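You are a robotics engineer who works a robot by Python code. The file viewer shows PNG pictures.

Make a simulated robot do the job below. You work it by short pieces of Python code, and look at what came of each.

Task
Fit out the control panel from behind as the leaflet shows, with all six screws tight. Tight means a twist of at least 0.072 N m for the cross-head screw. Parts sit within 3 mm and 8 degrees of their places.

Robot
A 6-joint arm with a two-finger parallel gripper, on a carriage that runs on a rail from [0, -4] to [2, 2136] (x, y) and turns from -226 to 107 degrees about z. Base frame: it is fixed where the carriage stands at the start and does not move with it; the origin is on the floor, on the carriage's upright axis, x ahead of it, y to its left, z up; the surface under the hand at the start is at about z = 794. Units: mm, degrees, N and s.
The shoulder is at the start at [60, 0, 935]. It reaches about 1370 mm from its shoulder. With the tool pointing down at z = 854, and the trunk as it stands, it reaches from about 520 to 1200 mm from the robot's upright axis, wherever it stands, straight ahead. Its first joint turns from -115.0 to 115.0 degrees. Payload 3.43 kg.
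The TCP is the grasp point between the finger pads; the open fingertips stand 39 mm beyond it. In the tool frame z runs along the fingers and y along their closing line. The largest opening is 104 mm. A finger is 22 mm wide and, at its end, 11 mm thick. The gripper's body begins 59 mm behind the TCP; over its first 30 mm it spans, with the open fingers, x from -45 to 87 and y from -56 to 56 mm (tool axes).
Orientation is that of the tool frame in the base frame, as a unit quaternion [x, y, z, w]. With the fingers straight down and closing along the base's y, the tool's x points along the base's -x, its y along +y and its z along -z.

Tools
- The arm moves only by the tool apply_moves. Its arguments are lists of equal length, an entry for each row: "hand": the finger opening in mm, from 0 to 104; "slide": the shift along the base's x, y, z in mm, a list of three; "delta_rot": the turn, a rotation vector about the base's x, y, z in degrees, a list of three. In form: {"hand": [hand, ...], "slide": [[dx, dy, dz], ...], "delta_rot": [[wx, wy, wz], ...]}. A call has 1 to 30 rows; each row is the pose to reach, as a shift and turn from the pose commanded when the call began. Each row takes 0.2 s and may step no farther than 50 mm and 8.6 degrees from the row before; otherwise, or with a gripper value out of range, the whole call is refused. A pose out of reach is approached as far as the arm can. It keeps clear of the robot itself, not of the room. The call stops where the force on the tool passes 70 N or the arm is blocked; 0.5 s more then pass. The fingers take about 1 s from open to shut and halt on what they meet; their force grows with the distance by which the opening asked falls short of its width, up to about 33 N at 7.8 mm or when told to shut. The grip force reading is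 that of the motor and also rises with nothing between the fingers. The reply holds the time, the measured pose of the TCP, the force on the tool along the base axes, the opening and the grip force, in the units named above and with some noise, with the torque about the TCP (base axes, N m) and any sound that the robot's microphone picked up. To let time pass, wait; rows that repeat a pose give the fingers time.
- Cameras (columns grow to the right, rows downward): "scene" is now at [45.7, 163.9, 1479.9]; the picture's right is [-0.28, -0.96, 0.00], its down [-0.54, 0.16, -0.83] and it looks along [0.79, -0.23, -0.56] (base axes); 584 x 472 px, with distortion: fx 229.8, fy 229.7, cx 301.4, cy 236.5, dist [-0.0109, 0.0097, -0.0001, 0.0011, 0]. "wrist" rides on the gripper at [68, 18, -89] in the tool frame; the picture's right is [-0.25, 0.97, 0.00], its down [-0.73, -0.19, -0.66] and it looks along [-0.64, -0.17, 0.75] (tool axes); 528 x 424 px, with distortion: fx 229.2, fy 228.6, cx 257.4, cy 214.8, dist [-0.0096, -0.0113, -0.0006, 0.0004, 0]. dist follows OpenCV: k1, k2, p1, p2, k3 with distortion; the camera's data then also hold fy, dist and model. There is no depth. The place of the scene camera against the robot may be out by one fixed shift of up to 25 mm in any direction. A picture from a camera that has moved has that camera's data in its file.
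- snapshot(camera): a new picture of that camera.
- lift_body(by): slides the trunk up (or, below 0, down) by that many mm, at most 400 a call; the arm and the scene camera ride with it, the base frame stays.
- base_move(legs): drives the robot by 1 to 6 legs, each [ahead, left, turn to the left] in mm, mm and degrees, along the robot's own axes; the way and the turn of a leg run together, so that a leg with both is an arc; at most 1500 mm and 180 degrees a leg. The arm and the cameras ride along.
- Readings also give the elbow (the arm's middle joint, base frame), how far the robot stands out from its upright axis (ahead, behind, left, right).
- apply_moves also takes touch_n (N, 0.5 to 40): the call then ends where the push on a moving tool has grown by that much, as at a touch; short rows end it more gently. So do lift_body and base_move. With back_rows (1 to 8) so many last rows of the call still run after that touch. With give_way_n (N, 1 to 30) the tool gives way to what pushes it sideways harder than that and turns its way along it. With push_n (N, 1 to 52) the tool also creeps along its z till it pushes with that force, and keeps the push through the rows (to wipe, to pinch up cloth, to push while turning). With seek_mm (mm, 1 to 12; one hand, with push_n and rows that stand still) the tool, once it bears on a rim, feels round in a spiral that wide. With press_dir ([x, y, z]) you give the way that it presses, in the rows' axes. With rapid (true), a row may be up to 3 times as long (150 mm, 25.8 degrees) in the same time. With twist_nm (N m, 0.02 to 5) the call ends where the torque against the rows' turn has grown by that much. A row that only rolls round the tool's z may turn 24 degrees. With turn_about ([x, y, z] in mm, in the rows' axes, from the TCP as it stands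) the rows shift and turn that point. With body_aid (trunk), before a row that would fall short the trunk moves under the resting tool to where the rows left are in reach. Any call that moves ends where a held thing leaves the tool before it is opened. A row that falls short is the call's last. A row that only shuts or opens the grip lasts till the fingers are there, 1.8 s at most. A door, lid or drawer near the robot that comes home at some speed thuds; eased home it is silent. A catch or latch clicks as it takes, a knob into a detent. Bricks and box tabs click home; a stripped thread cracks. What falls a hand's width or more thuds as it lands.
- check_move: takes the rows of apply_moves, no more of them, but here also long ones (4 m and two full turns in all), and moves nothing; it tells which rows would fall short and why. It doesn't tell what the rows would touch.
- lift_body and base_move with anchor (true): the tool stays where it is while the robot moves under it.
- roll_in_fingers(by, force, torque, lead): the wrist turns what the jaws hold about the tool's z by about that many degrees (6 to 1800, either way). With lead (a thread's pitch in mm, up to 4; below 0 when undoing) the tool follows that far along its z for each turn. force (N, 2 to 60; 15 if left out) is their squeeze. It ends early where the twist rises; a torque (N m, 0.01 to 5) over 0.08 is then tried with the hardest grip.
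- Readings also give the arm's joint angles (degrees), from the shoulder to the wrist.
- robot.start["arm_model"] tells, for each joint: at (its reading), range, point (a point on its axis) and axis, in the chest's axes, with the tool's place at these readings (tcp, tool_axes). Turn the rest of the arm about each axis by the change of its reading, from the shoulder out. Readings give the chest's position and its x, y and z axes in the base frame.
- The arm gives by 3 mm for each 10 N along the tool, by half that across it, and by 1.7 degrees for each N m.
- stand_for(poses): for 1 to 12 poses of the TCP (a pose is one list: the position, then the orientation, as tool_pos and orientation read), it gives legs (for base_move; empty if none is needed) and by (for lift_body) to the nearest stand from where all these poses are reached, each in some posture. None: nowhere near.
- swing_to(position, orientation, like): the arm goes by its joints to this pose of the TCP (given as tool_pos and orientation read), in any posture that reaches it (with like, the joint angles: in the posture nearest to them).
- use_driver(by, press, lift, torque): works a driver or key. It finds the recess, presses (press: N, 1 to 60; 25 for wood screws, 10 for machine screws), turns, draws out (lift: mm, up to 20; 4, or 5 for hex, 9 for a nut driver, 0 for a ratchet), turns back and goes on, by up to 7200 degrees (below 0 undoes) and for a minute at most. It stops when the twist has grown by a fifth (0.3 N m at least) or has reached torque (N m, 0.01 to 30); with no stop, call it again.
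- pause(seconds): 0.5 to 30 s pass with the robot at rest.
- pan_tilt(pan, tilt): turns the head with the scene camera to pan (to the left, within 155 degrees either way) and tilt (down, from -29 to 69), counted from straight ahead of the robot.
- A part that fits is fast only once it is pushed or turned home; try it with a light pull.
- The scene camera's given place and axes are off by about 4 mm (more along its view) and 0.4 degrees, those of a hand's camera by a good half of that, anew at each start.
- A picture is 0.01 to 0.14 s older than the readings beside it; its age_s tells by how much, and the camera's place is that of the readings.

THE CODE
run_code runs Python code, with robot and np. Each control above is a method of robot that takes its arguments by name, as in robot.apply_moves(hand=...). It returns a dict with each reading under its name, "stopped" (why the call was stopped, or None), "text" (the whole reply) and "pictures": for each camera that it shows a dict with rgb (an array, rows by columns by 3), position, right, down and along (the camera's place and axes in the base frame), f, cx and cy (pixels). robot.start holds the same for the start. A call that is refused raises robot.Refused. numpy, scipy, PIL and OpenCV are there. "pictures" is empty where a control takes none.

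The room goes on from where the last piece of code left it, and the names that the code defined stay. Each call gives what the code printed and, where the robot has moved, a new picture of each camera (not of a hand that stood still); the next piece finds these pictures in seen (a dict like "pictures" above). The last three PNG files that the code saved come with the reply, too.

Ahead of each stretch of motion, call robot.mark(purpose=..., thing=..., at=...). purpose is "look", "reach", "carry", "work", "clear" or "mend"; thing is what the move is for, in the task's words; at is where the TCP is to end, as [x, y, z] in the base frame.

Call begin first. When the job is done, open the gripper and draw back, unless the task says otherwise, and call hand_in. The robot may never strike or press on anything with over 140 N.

Request:
begin()

```text
The code runs in /workdir/runs/start0.
t: 0.0
tool_pos: [702.3, -98.7, 1049.6]
orientation: [0.0, 1.0, 0.0, -0.001]
wrist_force: [0.1, 0.1, 0.2]
moment: [-0.03, 0.0, 0.01]
grip_width: 104.1
gripper_force: 0.0
joint angles: [8.7, 21.5, 0.0, 114.1, 0.0, 44.4, -8.7]
elbow: [354.7, -44.6, 1561.9]
trunk travel left (down, up): [-550.0, 440.0]
robot x, y, heading: [3.5, -2.2, -0.1]
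stands out: [768.0, 262.0, 2366.0, 247.0]
chest position: [-0.9, -0.0, 934.6]
chest axes: [[1.0, 0.0, 0.0], [0.0, 1.0, 0.0], [0.0, 0.0, 1.0]]
head pan, tilt: [-16.3, 34.3]
at 0 s; pictures: scene, wrist
```

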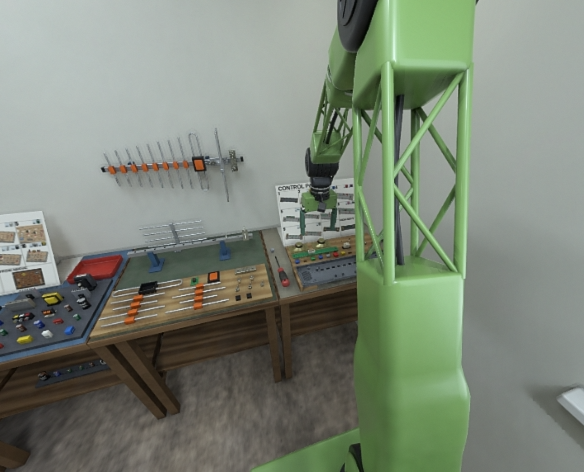

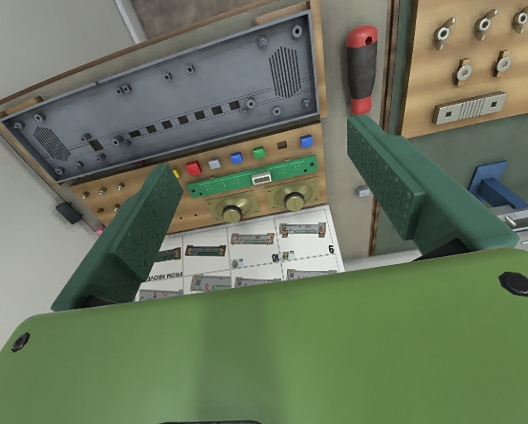

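```python
import numpy as np, cv2, json
from PIL import Image
print(robot.start.keys())
for k,v in robot.start.items():
    if k!='pictures': print(k, v if k!='text' else '')
for c,p in robot.start['pictures'].items():
    print(c,{k:(v if k!='rgb' else v.shape) for k,v in p.items()})
def save(rgb,name,box=None,s=3):
    im=Image.fromarray(rgb)
    if box: im=im.crop(box)
    im=im.resize((int(im.width*s),int(im.height*s)),Image.LANCZOS)
    im.save(name)
P=robot.start['pictures']
save(P['scene']['rgb'],'a.png',(250,160,400,310),7)
save(P['wrist']['rgb'],'b.png',(0,0,400,310),3.5)
```

```text
dict_keys(['stopped', 'text', 't', 'tool_pos', 'orientation', 'wrist_force', 'moment', 'grip_width', 'gripper_force', 'joint angles', 'elbow', 'trunk travel left (down, up)', 'robot x, y, heading', 'stands out', 'chest position', 'chest axes', 'head pan, tilt', 'pictures', 'arm_model'])
stopped None
text 
t 0.0
tool_pos [702.3, -98.7, 1049.6]
orientation [0.0, 1.0, 0.0, -0.001]
wrist_force [0.1, 0.1, 0.2]
moment [-0.03, 0.0, 0.01]
grip_width 104.1
gripper_force 0.0
joint angles [8.7, 21.5, 0.0, 114.1, 0.0, 44.4, -8.7]
elbow [354.7, -44.6, 1561.9]
trunk travel left (down, up) [-550.0, 440.0]
robot x, y, heading [3.5, -2.2, -0.1]
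stands out [768.0, 262.0, 2366.0, 247.0]
chest position [-0.9, -0.0, 934.6]
chest axes [[1.0, 0.0, 0.0], [0.0, 1.0, 0.0], [0.0, 0.0, 1.0]]
head pan, tilt [-16.3, 34.3]
arm_model {'at': [8.74, 21.49, 0.0, 114.13, -0.02, 44.38, -8.72], 'range': [[-112.0, 112.0], [-18.0, 155.0], [0.0, 0.0], [2.0, 147.0], [-164.0, 164.0], [-115.0, 115.0], [-172.0, 172.0]], 'point': [[60.0, 0.0, -100.0], [60.0, 0.0, 0.0], [135.0, -11.5, 192.6], [352.6, -45.0, 625.0], [487.1, -65.6, 552.3], [703.3, -98.9, 328.7], [703.3, -98.9, 258.7]], 'axis': [[0.0, 0.0, -1.0], [0.1519, 0.9884, 0.0], [0.0, 0.0, 0.0], [0.1519, 0.9884, 0.0], [0.6912, -0.1062, -0.7148], [0.1517, 0.9884, -0.0002], [-0.0001, -0.0002, -1.0]], 'slides': [False, False, False, False, False, False, False], 'tcp': [703.3, -98.9, 114.2], 'tool_axes': [[-1.0, 0.0, 0.0001], [0.0, 1.0, -0.0002], [-0.0001, -0.0002, -1.0]]}
scene {'position': array([  45.7,  163.9, 1479.9]), 'right': array([-0.2803, -0.9599,  0.    ]), 'down': array([-0.5406,  0.1579, -0.8263]), 'along': array([ 0.7932, -0.2317, -0.5632]), 'f': 229.8, 'cx': 301.4, 'cy': 236.5, 'fy': 229.7, 'dist': array([-0.0109,  0.0097, -0.0001,  0.0011,  0.    ]), 'model': 'radial', 'age_s': 0.024, 'rgb': (472, 584, 3)}
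wrist {'position': array([ 634.9,  -81.4, 1140.1]), 'right': array([ 2.535e-01,  9.674e-01, -1.000e-04]), 'down': array([ 0.7293, -0.1909,  0.657 ]), 'along': array([ 0.6355, -0.1667, -0.7539]), 'f': 229.2, 'cx': 257.4, 'cy': 214.8, 'fy': 228.6, 'dist': array([-0.0096, -0.0113, -0.0006,  0.0004,  0.    ]), 'model': 'radial', 'age_s': 0.027, 'rgb': (424, 528, 3)}
at 0 s; pictures: a.png, b.png
```

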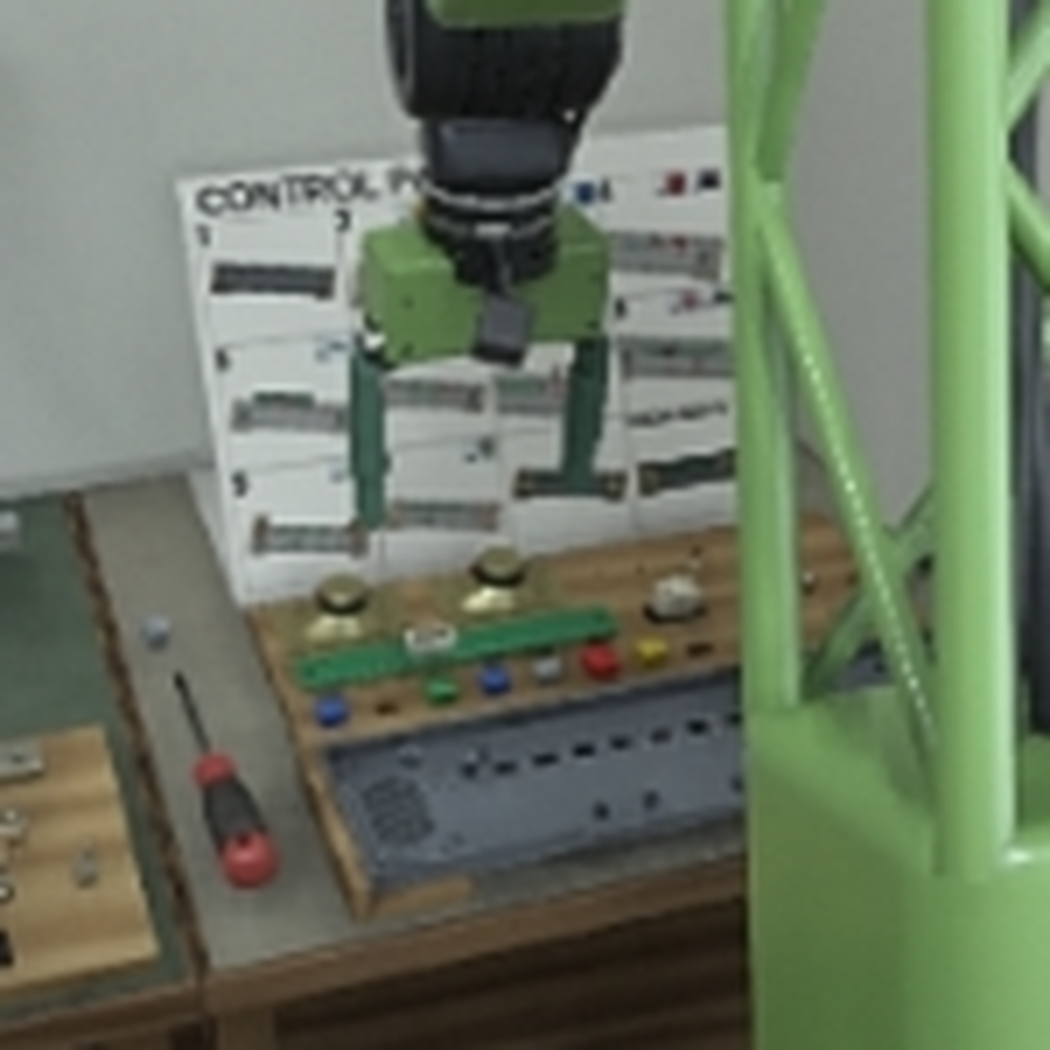

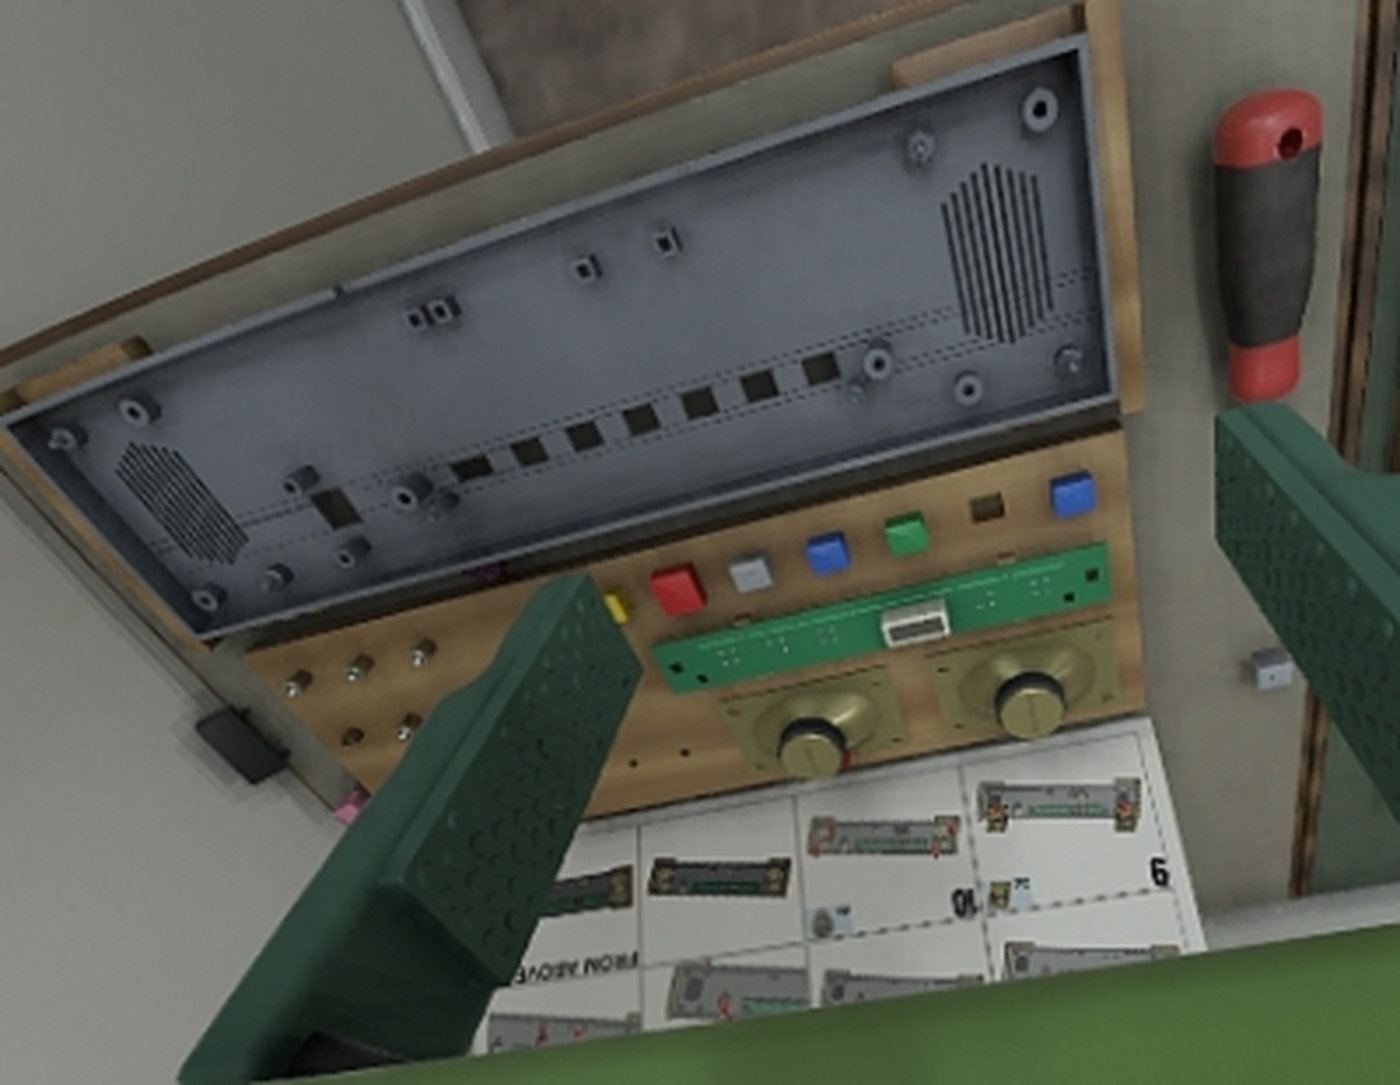

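```python
from scipy.spatial.transform import Rotation as Rot
def camR(p): return np.array([p['right'],p['down'],p['along']])
def Kof(p): return np.array([[p['f'],0,p['cx']],[0,p.get('fy',p['f']),p['cy']],[0,0,1.]])
def proj(p,X):
    X=np.atleast_2d(np.array(X,float)); c=(X-p['position'])@camR(p).T
    x=c[:,0]/c[:,2]; y=c[:,1]/c[:,2]; k1,k2,p1,p2,k3=p['dist']; r2=x*x+y*y
    g=1+k1*r2+k2*r2*r2
    xd=x*g+2*p1*x*y+p2*(r2+2*x*x); yd=y*g+p1*(r2+2*y*y)+2*p2*x*y
    u=np.stack([p['f']*xd+p['cx'],p['fy']*yd+p['cy']],1)
    u[(c[:,2]<=1)|(r2>3.5)]=-1000
    return u
def ray(p,uv):
    n=cv2.undistortPointsIter(np.array(uv,float).reshape(-1,1,2),Kof(p),np.array(p['dist']),None,None,(3,50,1e-9)).reshape(-1,2)
    d=np.c_[n,np.ones(len(n))]@camR(p); return d/np.linalg.norm(d,axis=1,keepdims=True)
def onz(p,uv,z):
    d=ray(p,uv); t=(z-p['position'][2])/d[:,2]; return p['position']+d*t[:,None]
def tri(obs):
    A=np.zeros((3,3));b=np.zeros(3)
    for p,uv in obs:
        d=ray(p,uv)[0];M=np.eye(3)-np.outer(d,d);A+=M;b+=M@p['position']
    X=np.linalg.solve(A,b)
    return X,[np.round(proj(p,X)[0]-np.array(uv),1) for p,uv in obs]
def rect(p,O,U,V,w,h,s):
    a,b=np.meshgrid((np.arange(int(w*s))+.5)/s,(np.arange(int(h*s))+.5)/s)
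    X=np.array(O,float)+a.reshape(-1,1)*np.array(U)+b.reshape(-1,1)*np.array(V)
    u=proj(p,X).astype(np.float32).reshape(a.shape+(2,))
    return cv2.remap(p['rgb'],u[...,0],u[...,1],cv2.INTER_CUBIC)
def top(p,x0,x1,y0,y1,z,s,name=None,grid=20):
    # up = +x, left = +y
    im=rect(p,[x1,y1,z],[0,-1,0],[-1,0,0],y1-y0,x1-x0,s).copy()
    if grid:
        for x in np.arange(np.ceil(x0/grid)*grid,x1,grid):
            r=int((x1-x)*s); cv2.line(im,(0,r),(12,r),(255,255,0),1); cv2.putText(im,str(int(x)),(14,r+4),0,0.4,(255,255,0),1)
            for y in np.arange(np.ceil(y0/grid)*grid,y1,grid):
                cv2.circle(im,(int((y1-y)*s),r),1,(255,255,0),-1)
        for y in np.arange(np.ceil(y0/grid)*grid,y1,grid):
            c=int((y1-y)*s); cv2.line(im,(c,0),(c,12),(255,255,0),1); cv2.putText(im,str(int(y)),(c-14,24),0,0.4,(255,255,0),1)
    if name: Image.fromarray(im).save(name)
    return im
P0=robot.start['pictures']
top(P0['wrist'],540,1000,-520,100,805,2.2,'a.png',grid=40)
top(P0['scene'],540,1100,-520,100,805,2.2,'b.png',grid=40)
print(tri([(P0['scene'],(250+157/7,160+632/7)),(P0['wrist'],(1272/3.5,668/3.5))]))
print(tri([(P0['scene'],(250+245/7,160+603/7)),(P0['wrist'],(1148/3.5,718/3.5))]))
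print(tri([(P0['scene'],(250+331/7,160+706/7)),(P0['wrist'],(1075/3.5,497/3.5))]))
print(tri([(P0['scene'],(250+342/7,160+587/7)),(P0['wrist'],(1032/3.5,712/3.5))]))
print(tri([(P0['scene'],(250+239/7,160+487/7)),(P0['wrist'],(1160/3.5,872/3.5))]))
```

```text
(array([923.35251151,  48.83442683, 797.57640568]), [array([0.9, 1. ]), array([2.5, 2.4])])
(array([939.08970176, -16.7458934 , 798.63430195]), [array([0.8, 0.8]), array([2.1, 1.9])])
(array([791.48782019, -41.26341747, 819.78427815]), [array([1.4, 0.6]), array([4.1, 1.8])])
(array([888.74844767, -75.97719518, 835.95132157]), [array([1.3, 0.8]), array([3.5, 2.1])])
(array([1004.23192406,  -27.83336461,  853.36135501]), [array([0.5, 0.8]), array([1.3, 2.2])])
at 0 s; pictures: a.png, b.png
```

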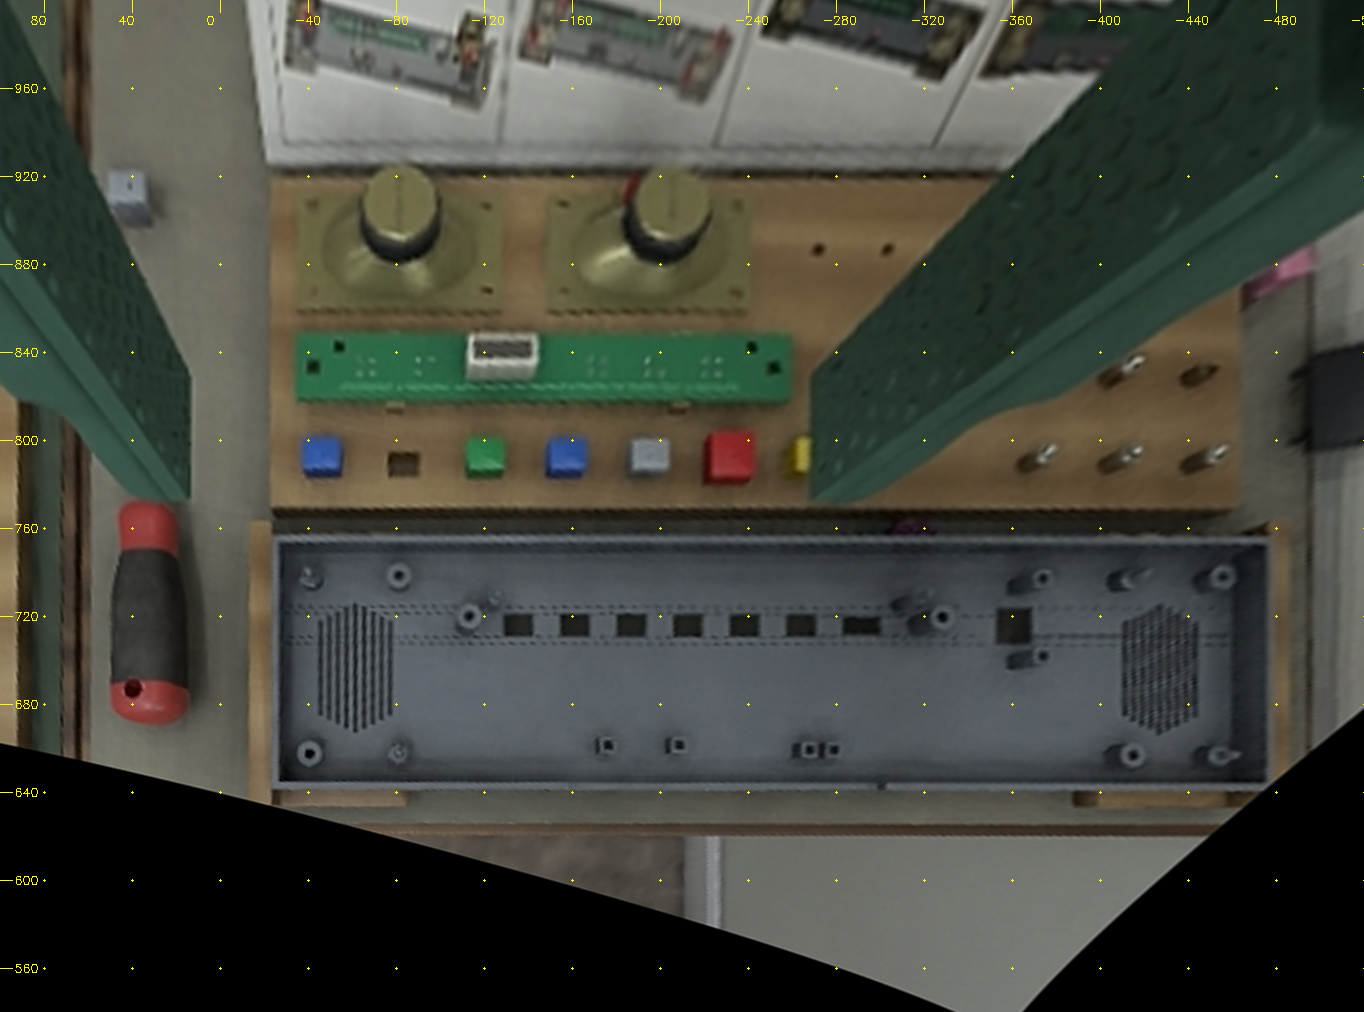

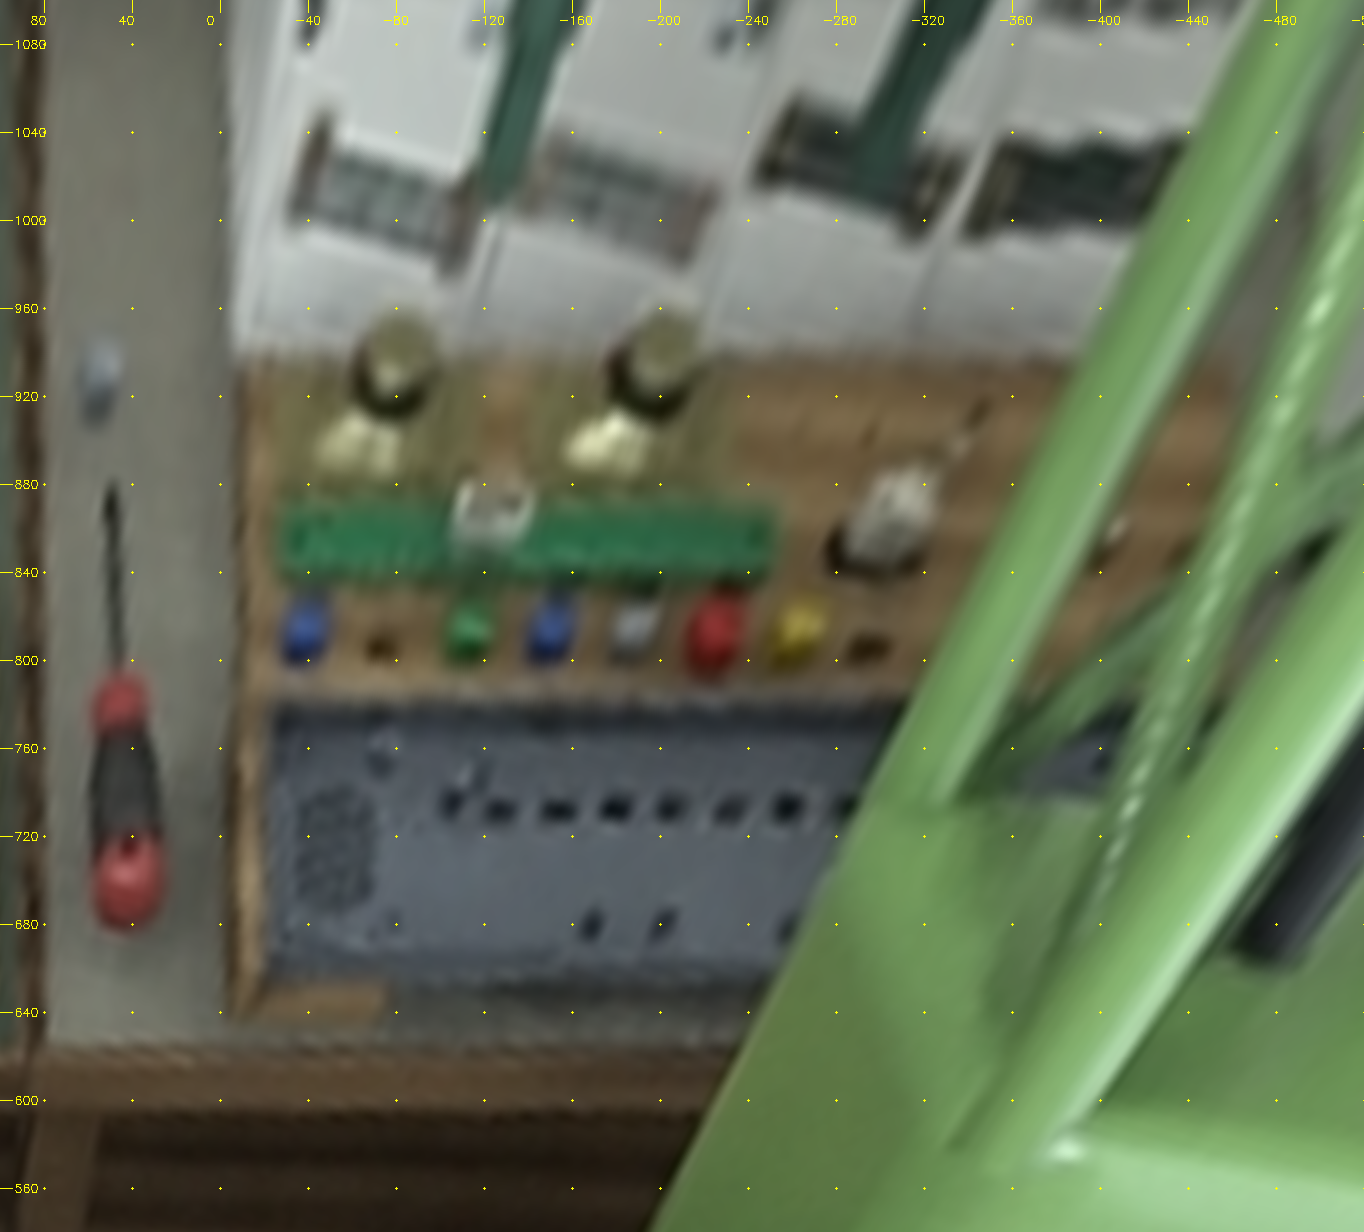

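```python
ps=P0['scene']
def ony(p,uv,y):
    d=ray(p,uv); t=(y-p['position'][1])/d[:,1]; return p['position']+d*t[:,None]
for y in (-5,-10,-15):
    print(ony(ps,[(250+176/7,160+182/7),(250+245/7,160+603/7)],y))
pw=P0['wrist']
for y in (-18,-21,-24):
    print(ony(pw,[(1148/3.5,718/3.5),(1207/3.5,950/3.5)],y))
save(P0['scene']['rgb'],'a.png',None,2.4)
save(np.ascontiguousarray(P0['wrist']['rgb'][::-1,::-1]),'b.png',(170,115,400,230),6)
```

```text
[[1064.04253952   -5.         1068.57297066]
 [ 898.62001282   -5.          834.79992983]]
[[1094.18885507  -10.         1056.39632681]
 [ 923.86927312  -10.          815.70282888]]
[[1124.33517063  -15.         1044.21968295]
 [ 949.11853341  -15.          796.60572792]]
[[ 945.17640143  -18.          784.91887923]
 [1006.59412671  -18.          899.78932037]]
[[930.49455278 -21.         801.72555687]
 [989.00607655 -21.         911.16048817]]
[[915.81270413 -24.         818.53223451]
 [971.41802639 -24.         922.53165598]]
at 0 s; pictures: a.png, b.png
```

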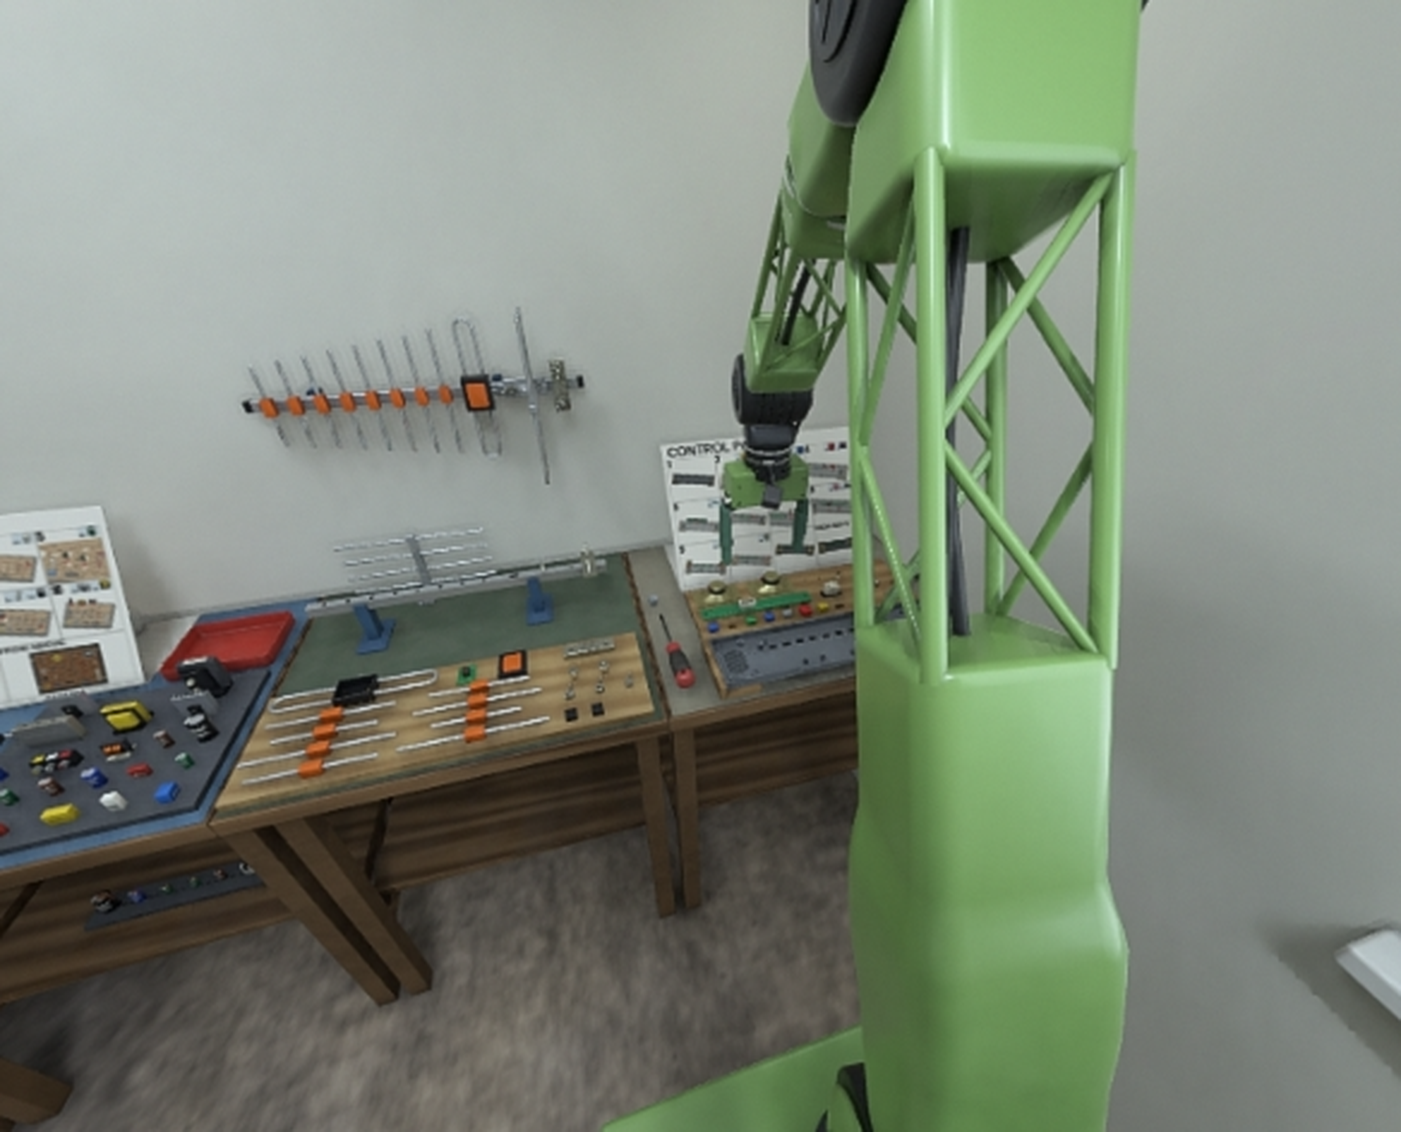

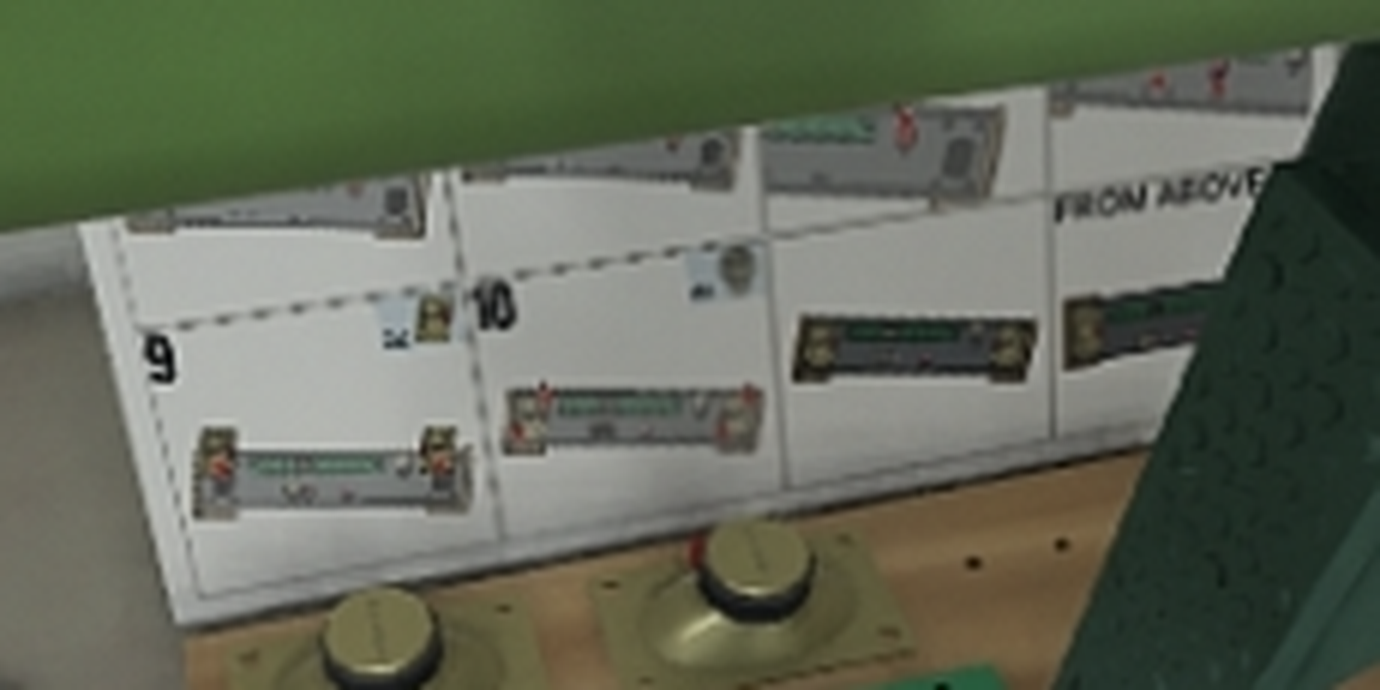

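```python
from scipy.spatial.transform import Slerp
R0=Rot.from_quat([0,1,0,0])
def ori(yaw=0,pitch=0,roll=0,side=0):
    # yaw about base z; pitch: fingers swing toward +x; side: fingers swing toward +y; roll about the tool's own z
    return Rot.from_euler('z',yaw,degrees=True)*Rot.from_euler('x',side,degrees=True)*Rot.from_euler('y',-pitch,degrees=True)*R0*Rot.from_euler('z',roll,degrees=True)
class S: pass
S.p=np.array([702.4,-98.8,1049.4]); S.R=R0; S.h=104.; S.last=robot.start
LOG=[]
def show(r,extra=''):
    R=Rot.from_quat(r['orientation'])
    print(extra,'t',r['t'],'pos',r['tool_pos'],'cmd',np.round(S.p,1),'rot err',np.round((R*S.R.inv()).as_rotvec(degrees=True),2),'F',r['wrist_force'],'M',r['moment'],'w',r['grip_width'],'gf',r['gripper_force'],'stop',r['stopped'])
    t=[l for l in r['text'].split('\n') if not any(l.startswith(k) for k in ('t:','tool_pos','orientation','wrist_force','moment','grip_width','gripper_force','joint angles','elbow','trunk','robot x','stands out','chest','head pan'))]
    if t: print('   ',' | '.join(t))
def sync(r):
    S.p=np.array(r['tool_pos'],float); S.R=Rot.from_quat(r['orientation'])
def plan(wps,v=40,w=7.5,ease=True):
    # wps: list of (pos,R,hand); rows along the polyline, at most v mm and w degrees each
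    ps=[S.p]+[None]*len(wps); Rs=[S.R]+[None]*len(wps); hs=[S.h]+[None]*len(wps); vs=[]
    for i,wp in enumerate(wps):
        p,R,h=wp[:3]
        ps[i+1]=ps[i] if p is None else np.array(p,float); Rs[i+1]=Rs[i] if R is None else R; hs[i+1]=hs[i] if h is None else h
        vs.append(wp[3] if len(wp)>3 else v)
    rows=[]
    for i in range(len(wps)):
        d=np.linalg.norm(ps[i+1]-ps[i]); rv=(Rs[i+1]*Rs[i].inv()).as_rotvec(degrees=True)
        n=max(1,int(np.ceil(max(d/vs[i],np.linalg.norm(rv)/w)-1e-6)))
        for k in range(1,n+1):
            s=k/n
            rows.append((ps[i]+(ps[i+1]-ps[i])*s,Rot.from_rotvec(rv*s,degrees=True)*Rs[i],hs[i]+(hs[i+1]-hs[i])*s))
    return rows
def args(rows):
    return dict(hand=[float(np.clip(h,0,104)) for p,R,h in rows],slide=[[float(x) for x in p-S.p] for p,R,h in rows],delta_rot=[[float(x) for x in (R*S.R.inv()).as_rotvec(degrees=True)] for p,R,h in rows])
def run(rows,quiet=False,**kw):
    while rows:
        ch,rows=rows[:30],rows[30:]
        r=robot.apply_moves(**args(ch),**kw); S.last=r; LOG.append(r)
        if r['stopped'] or 'push_n' in kw or 'give_way_n' in kw:
            sync(r); S.h=ch[-1][2]; rows=[]
        else: S.p,S.R,S.h=ch[-1]
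    if not quiet: show(r)
    return r
def go(*wps,v=40,w=7.5,hold=0,**kw):
    rows=plan(wps,v,w); rows+= [rows[-1]]*hold
    return run(rows,**kw)
def check(*wps):
    rows=plan(wps,200,40); r=robot.check_move(**args(rows)); print(r['text'])
CAM=np.array([68,18,-89.])
def tcp_for_cam(c,R): return np.array(c,float)-R.apply(CAM)
def snap(cam='wrist',n=1):
    ps=[robot.snapshot(camera=cam)['pictures'][cam] for i in range(n)]
    p=dict(ps[0]); p['rgb']=np.clip(np.mean([q['rgb'].astype(float) for q in ps],0)+.5,0,255).astype(np.uint8)
    for k in ('position','right','down','along'): p[k]=np.mean([q[k] for q in ps],0)
    p['all']=ps
    return p
nL=np.array([-0.88,0,0.47])
Rl=ori(pitch=37,roll=-14.7)
print(Rl.apply([-0.64,-0.17,0.75]),Rl.apply([-0.25,0.97,0]))
c=np.array([1035,-150,980])+200*nL
p1=tcp_for_cam(c,Rl); print(p1, p1+Rl.apply([0,0,39]))
check((p1,Rl,104))
```

```text
[ 0.98020989 -0.00203043 -0.20046061] [-0.00345671  1.00168921 -0.00260482]
[ 968.73903647 -150.15527932 1045.25422181] [ 992.20982237 -150.15527932 1014.10743692]
every row is in reach
at 0 s; pictures: scene, wrist
```

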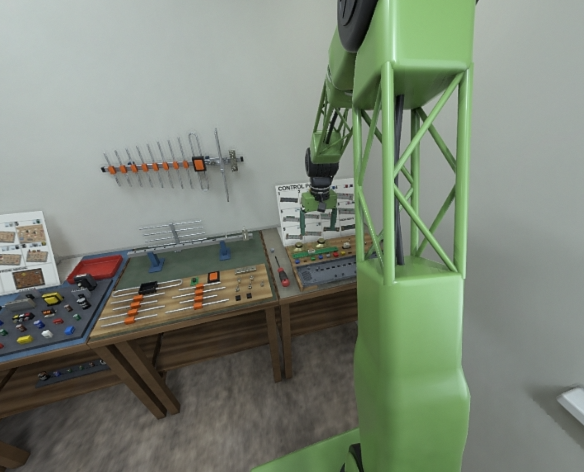

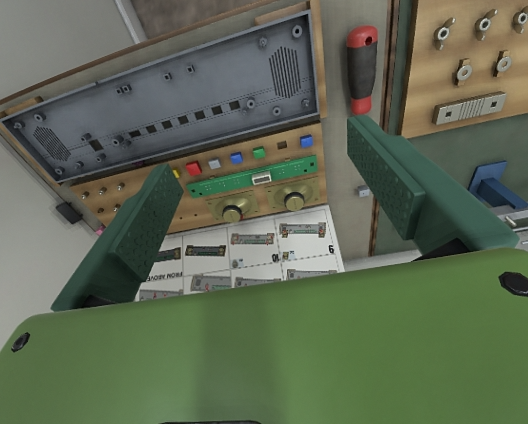

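```python
robot.mark(purpose='look',thing='leaflet',at=[float(x) for x in p1])
r=go((p1,Rl,104),v=45)
L1=snap(n=4)
def flip(p): return np.ascontiguousarray(p['rgb'][::-1,::-1])
save(flip(L1),'a.png',(0,130,528,424),3)
print(L1['position'],[q['position'] for q in L1['all']])
```

```text
t 2.0 pos [970.7, -151.9, 1045.1] cmd [ 968.7 -150.2 1045.3] rot err [ 0.01  0.33 -0.3 ] F [-0.4, -0.1, -0.3] M [0.0, -0.01, 0.03] w 104.1 gf 0.1 stop None
    joints allow a turn about the tool's z of: [220.0, -120.0]
[ 860.1 -153.5 1076.7] [array([ 860.1, -153.5, 1076.7]), array([ 860.1, -153.5, 1076.7]), array([ 860.1, -153.5, 1076.7]), array([ 860.1, -153.5, 1076.7])]
at 2 s; pictures: scene, wrist, a.png
```

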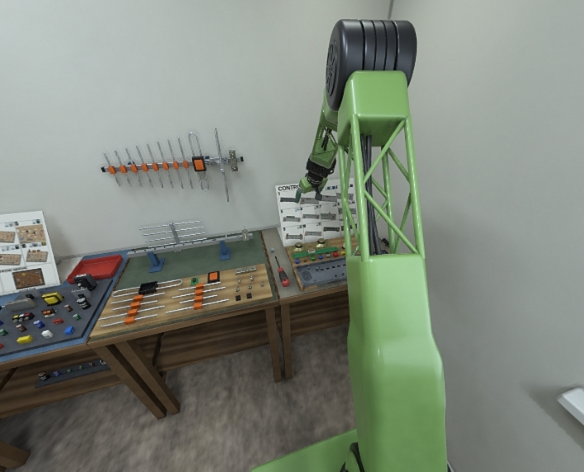

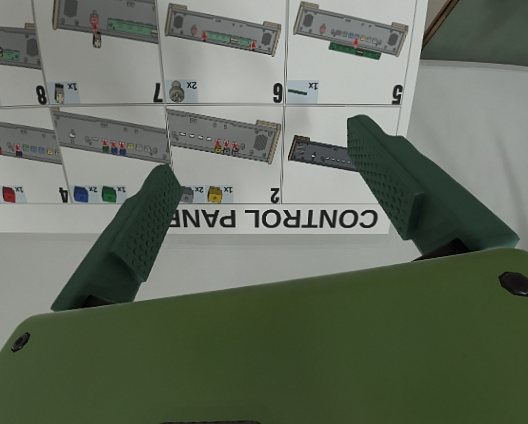

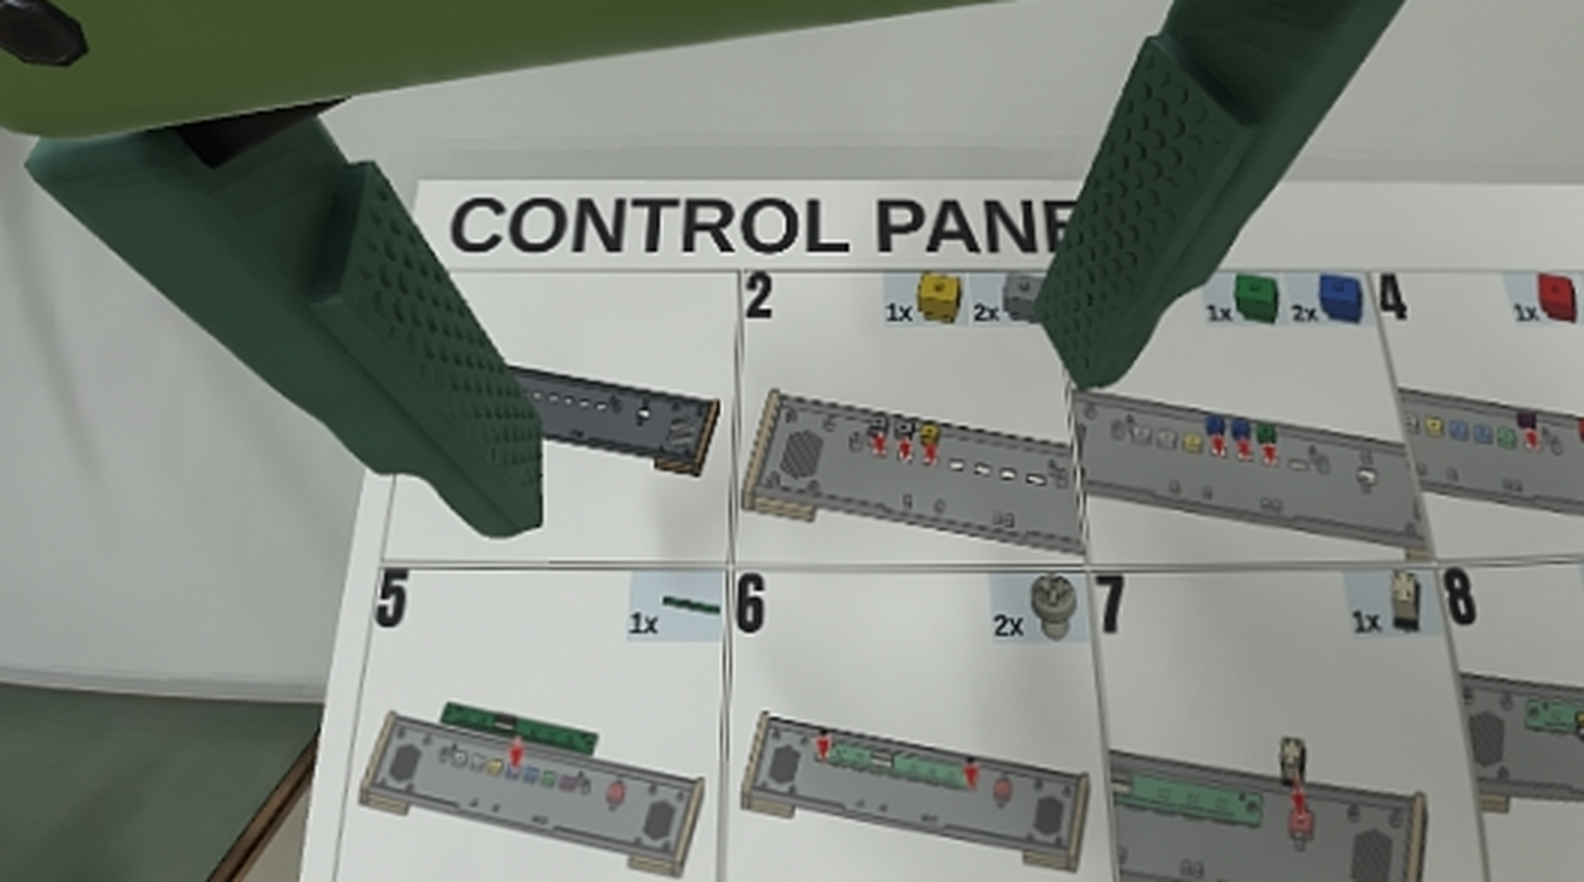

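```python
print(tri([(P0['scene'],(250+176/7,160+182/7)),(L1,(527-418/3,423-130-181/3))]))
def leaf(p,name,y1,y0,s1,s0,sc,O=(937,0,794),lean=28):
    up=np.array([np.sin(np.radians(lean)),0,np.cos(np.radians(lean))])
    im=rect(p,np.array(O)+up*s1+np.array([0,y1,0]),[0,-1,0],-up,y1-y0,s1-s0,sc)
    Image.fromarray(im).save(name)
L1=snap(n=10)
leaf(L1,'a.png',-110,-400,300,180,5.5)
leaf(L1,'b.png',-10,-240,200,80,6.5)
leaf(L1,'c.png',-200,-400,200,80,6.5)
```

```text
(array([1111.07829033,  -11.83234534, 1045.97986787]), [array([-0.1,  0.7]), array([-1.3,  3. ])])
at 2 s; pictures: a.png, b.png, c.png
```

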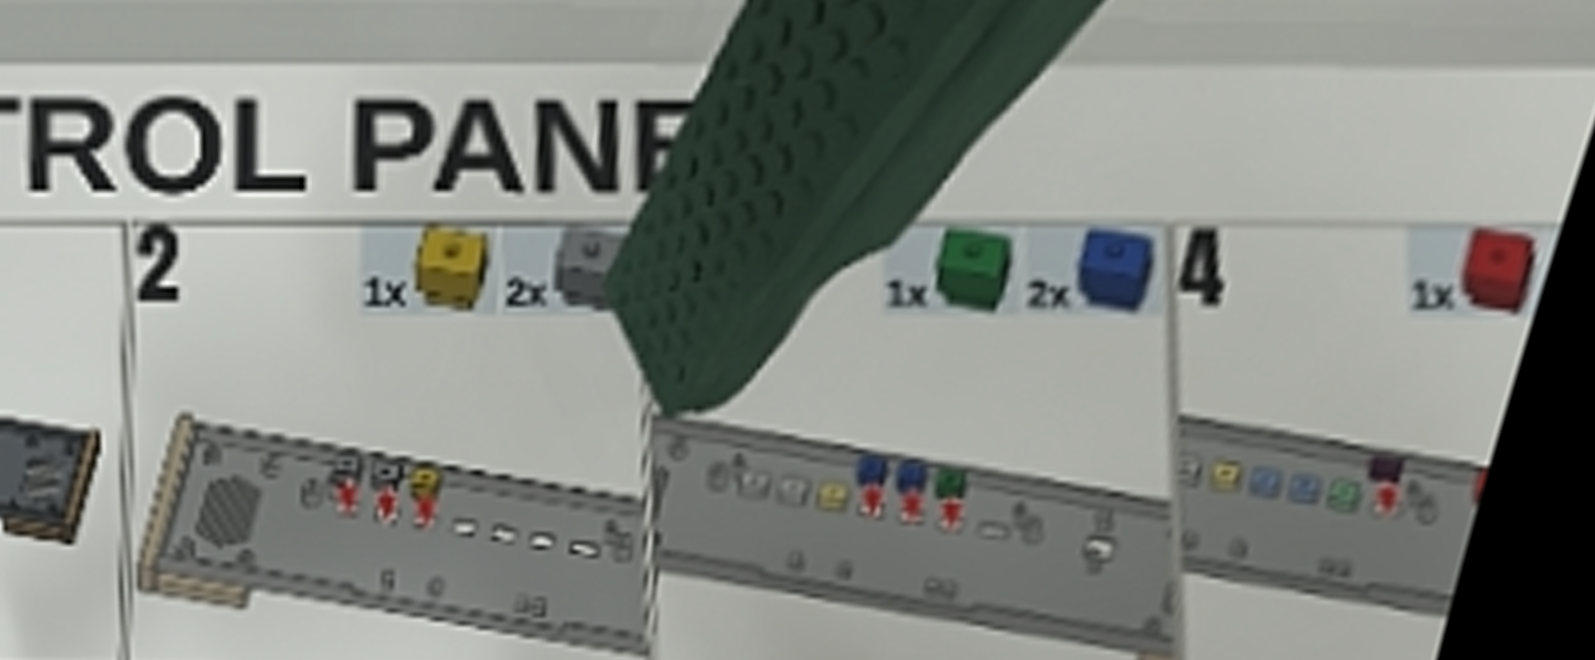

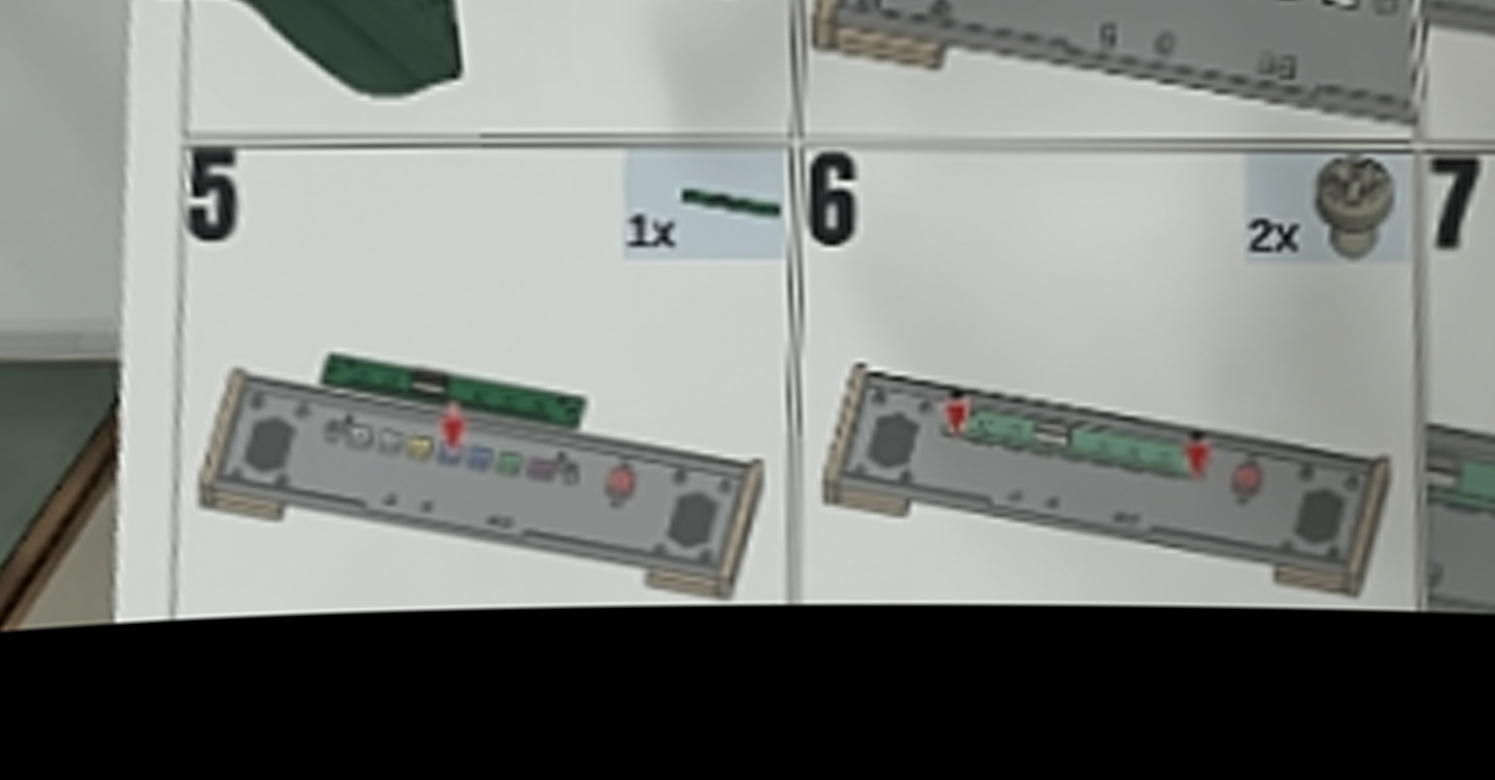

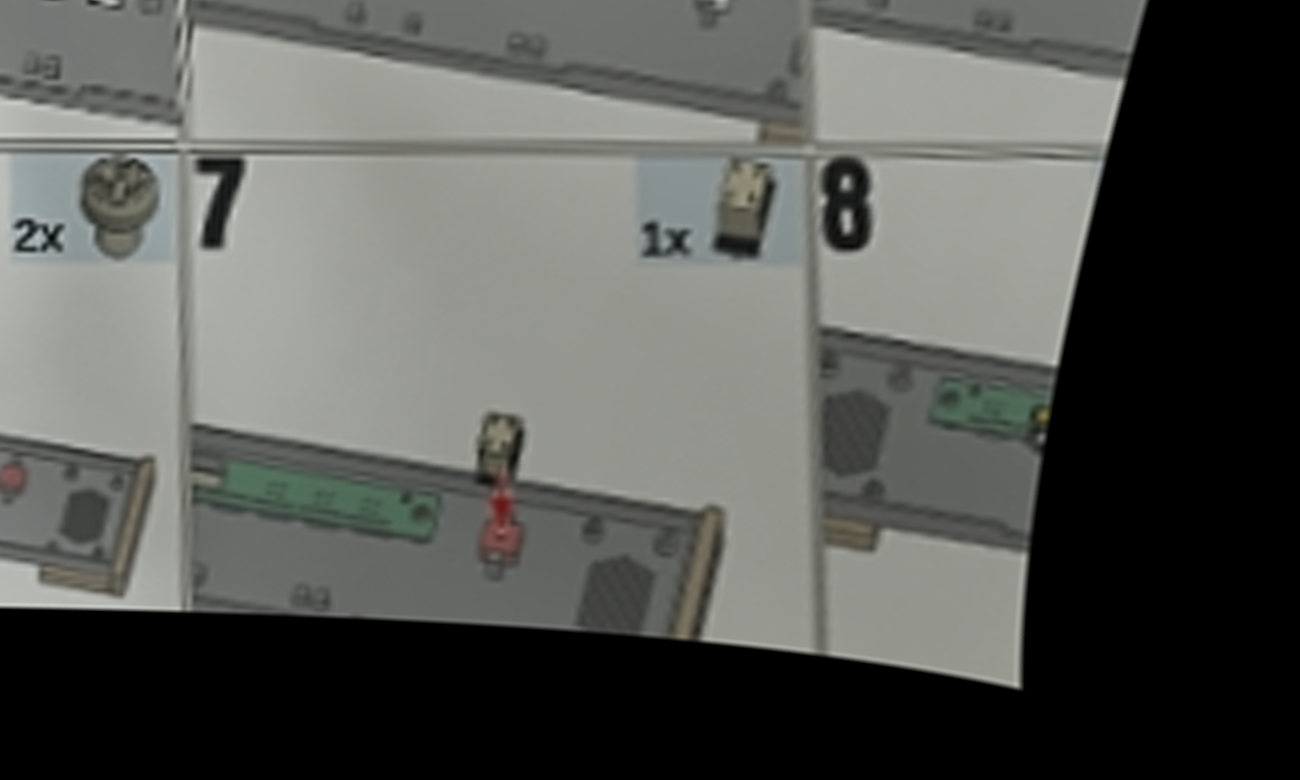

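```python
upL=np.array([0.574,0,0.819]); nL=np.array([-0.819,0,0.574]); OL=np.array([937,0,794.])
c=OL+upL*172+np.array([0,-368,0])+178*nL
p2=tcp_for_cam(c,Rl); print(p2,(p2+Rl.apply([0,0,39])-OL)@nL)
robot.mark(purpose='look',thing='leaflet',at=[float(x) for x in p2])
r=go((p2,Rl,104),v=45)
L2=snap(n=10)
def leaf(p,name,y1,y0,s1,s0,sc):
    im=rect(p,OL+upL*s1+np.array([0,y1,0]),[0,-1,0],-upL,y1-y0,s1-s0,sc)
    Image.fromarray(im).save(name)
leaf(L2,'a.png',-290,-460,300,195,9)
leaf(L2,'b.png',-290,-460,205,95,9)
```

```text
[ 999.68503647 -368.15527932 1008.29422181] 34.56501026949966
 t 3.3 pos [993.1, -312.8, 1018.5] cmd [ 999.7 -368.2 1008.3] rot err [ 0.09  0.2  -0.14] F [0.4, 0.1, -0.2] M [0.0, 0.02, 0.01] w 104.1 gf 0.0 stop None
    out of reach, approached as far as the arm can: row 4 (row 4: the arm would meet the robot's body; short by 14.0 mm and 0.0 degrees) | joints allow a turn about the tool's z of: [240.0, -100.0]
at 3 s; pictures: scene, wrist, a.png, b.png
```

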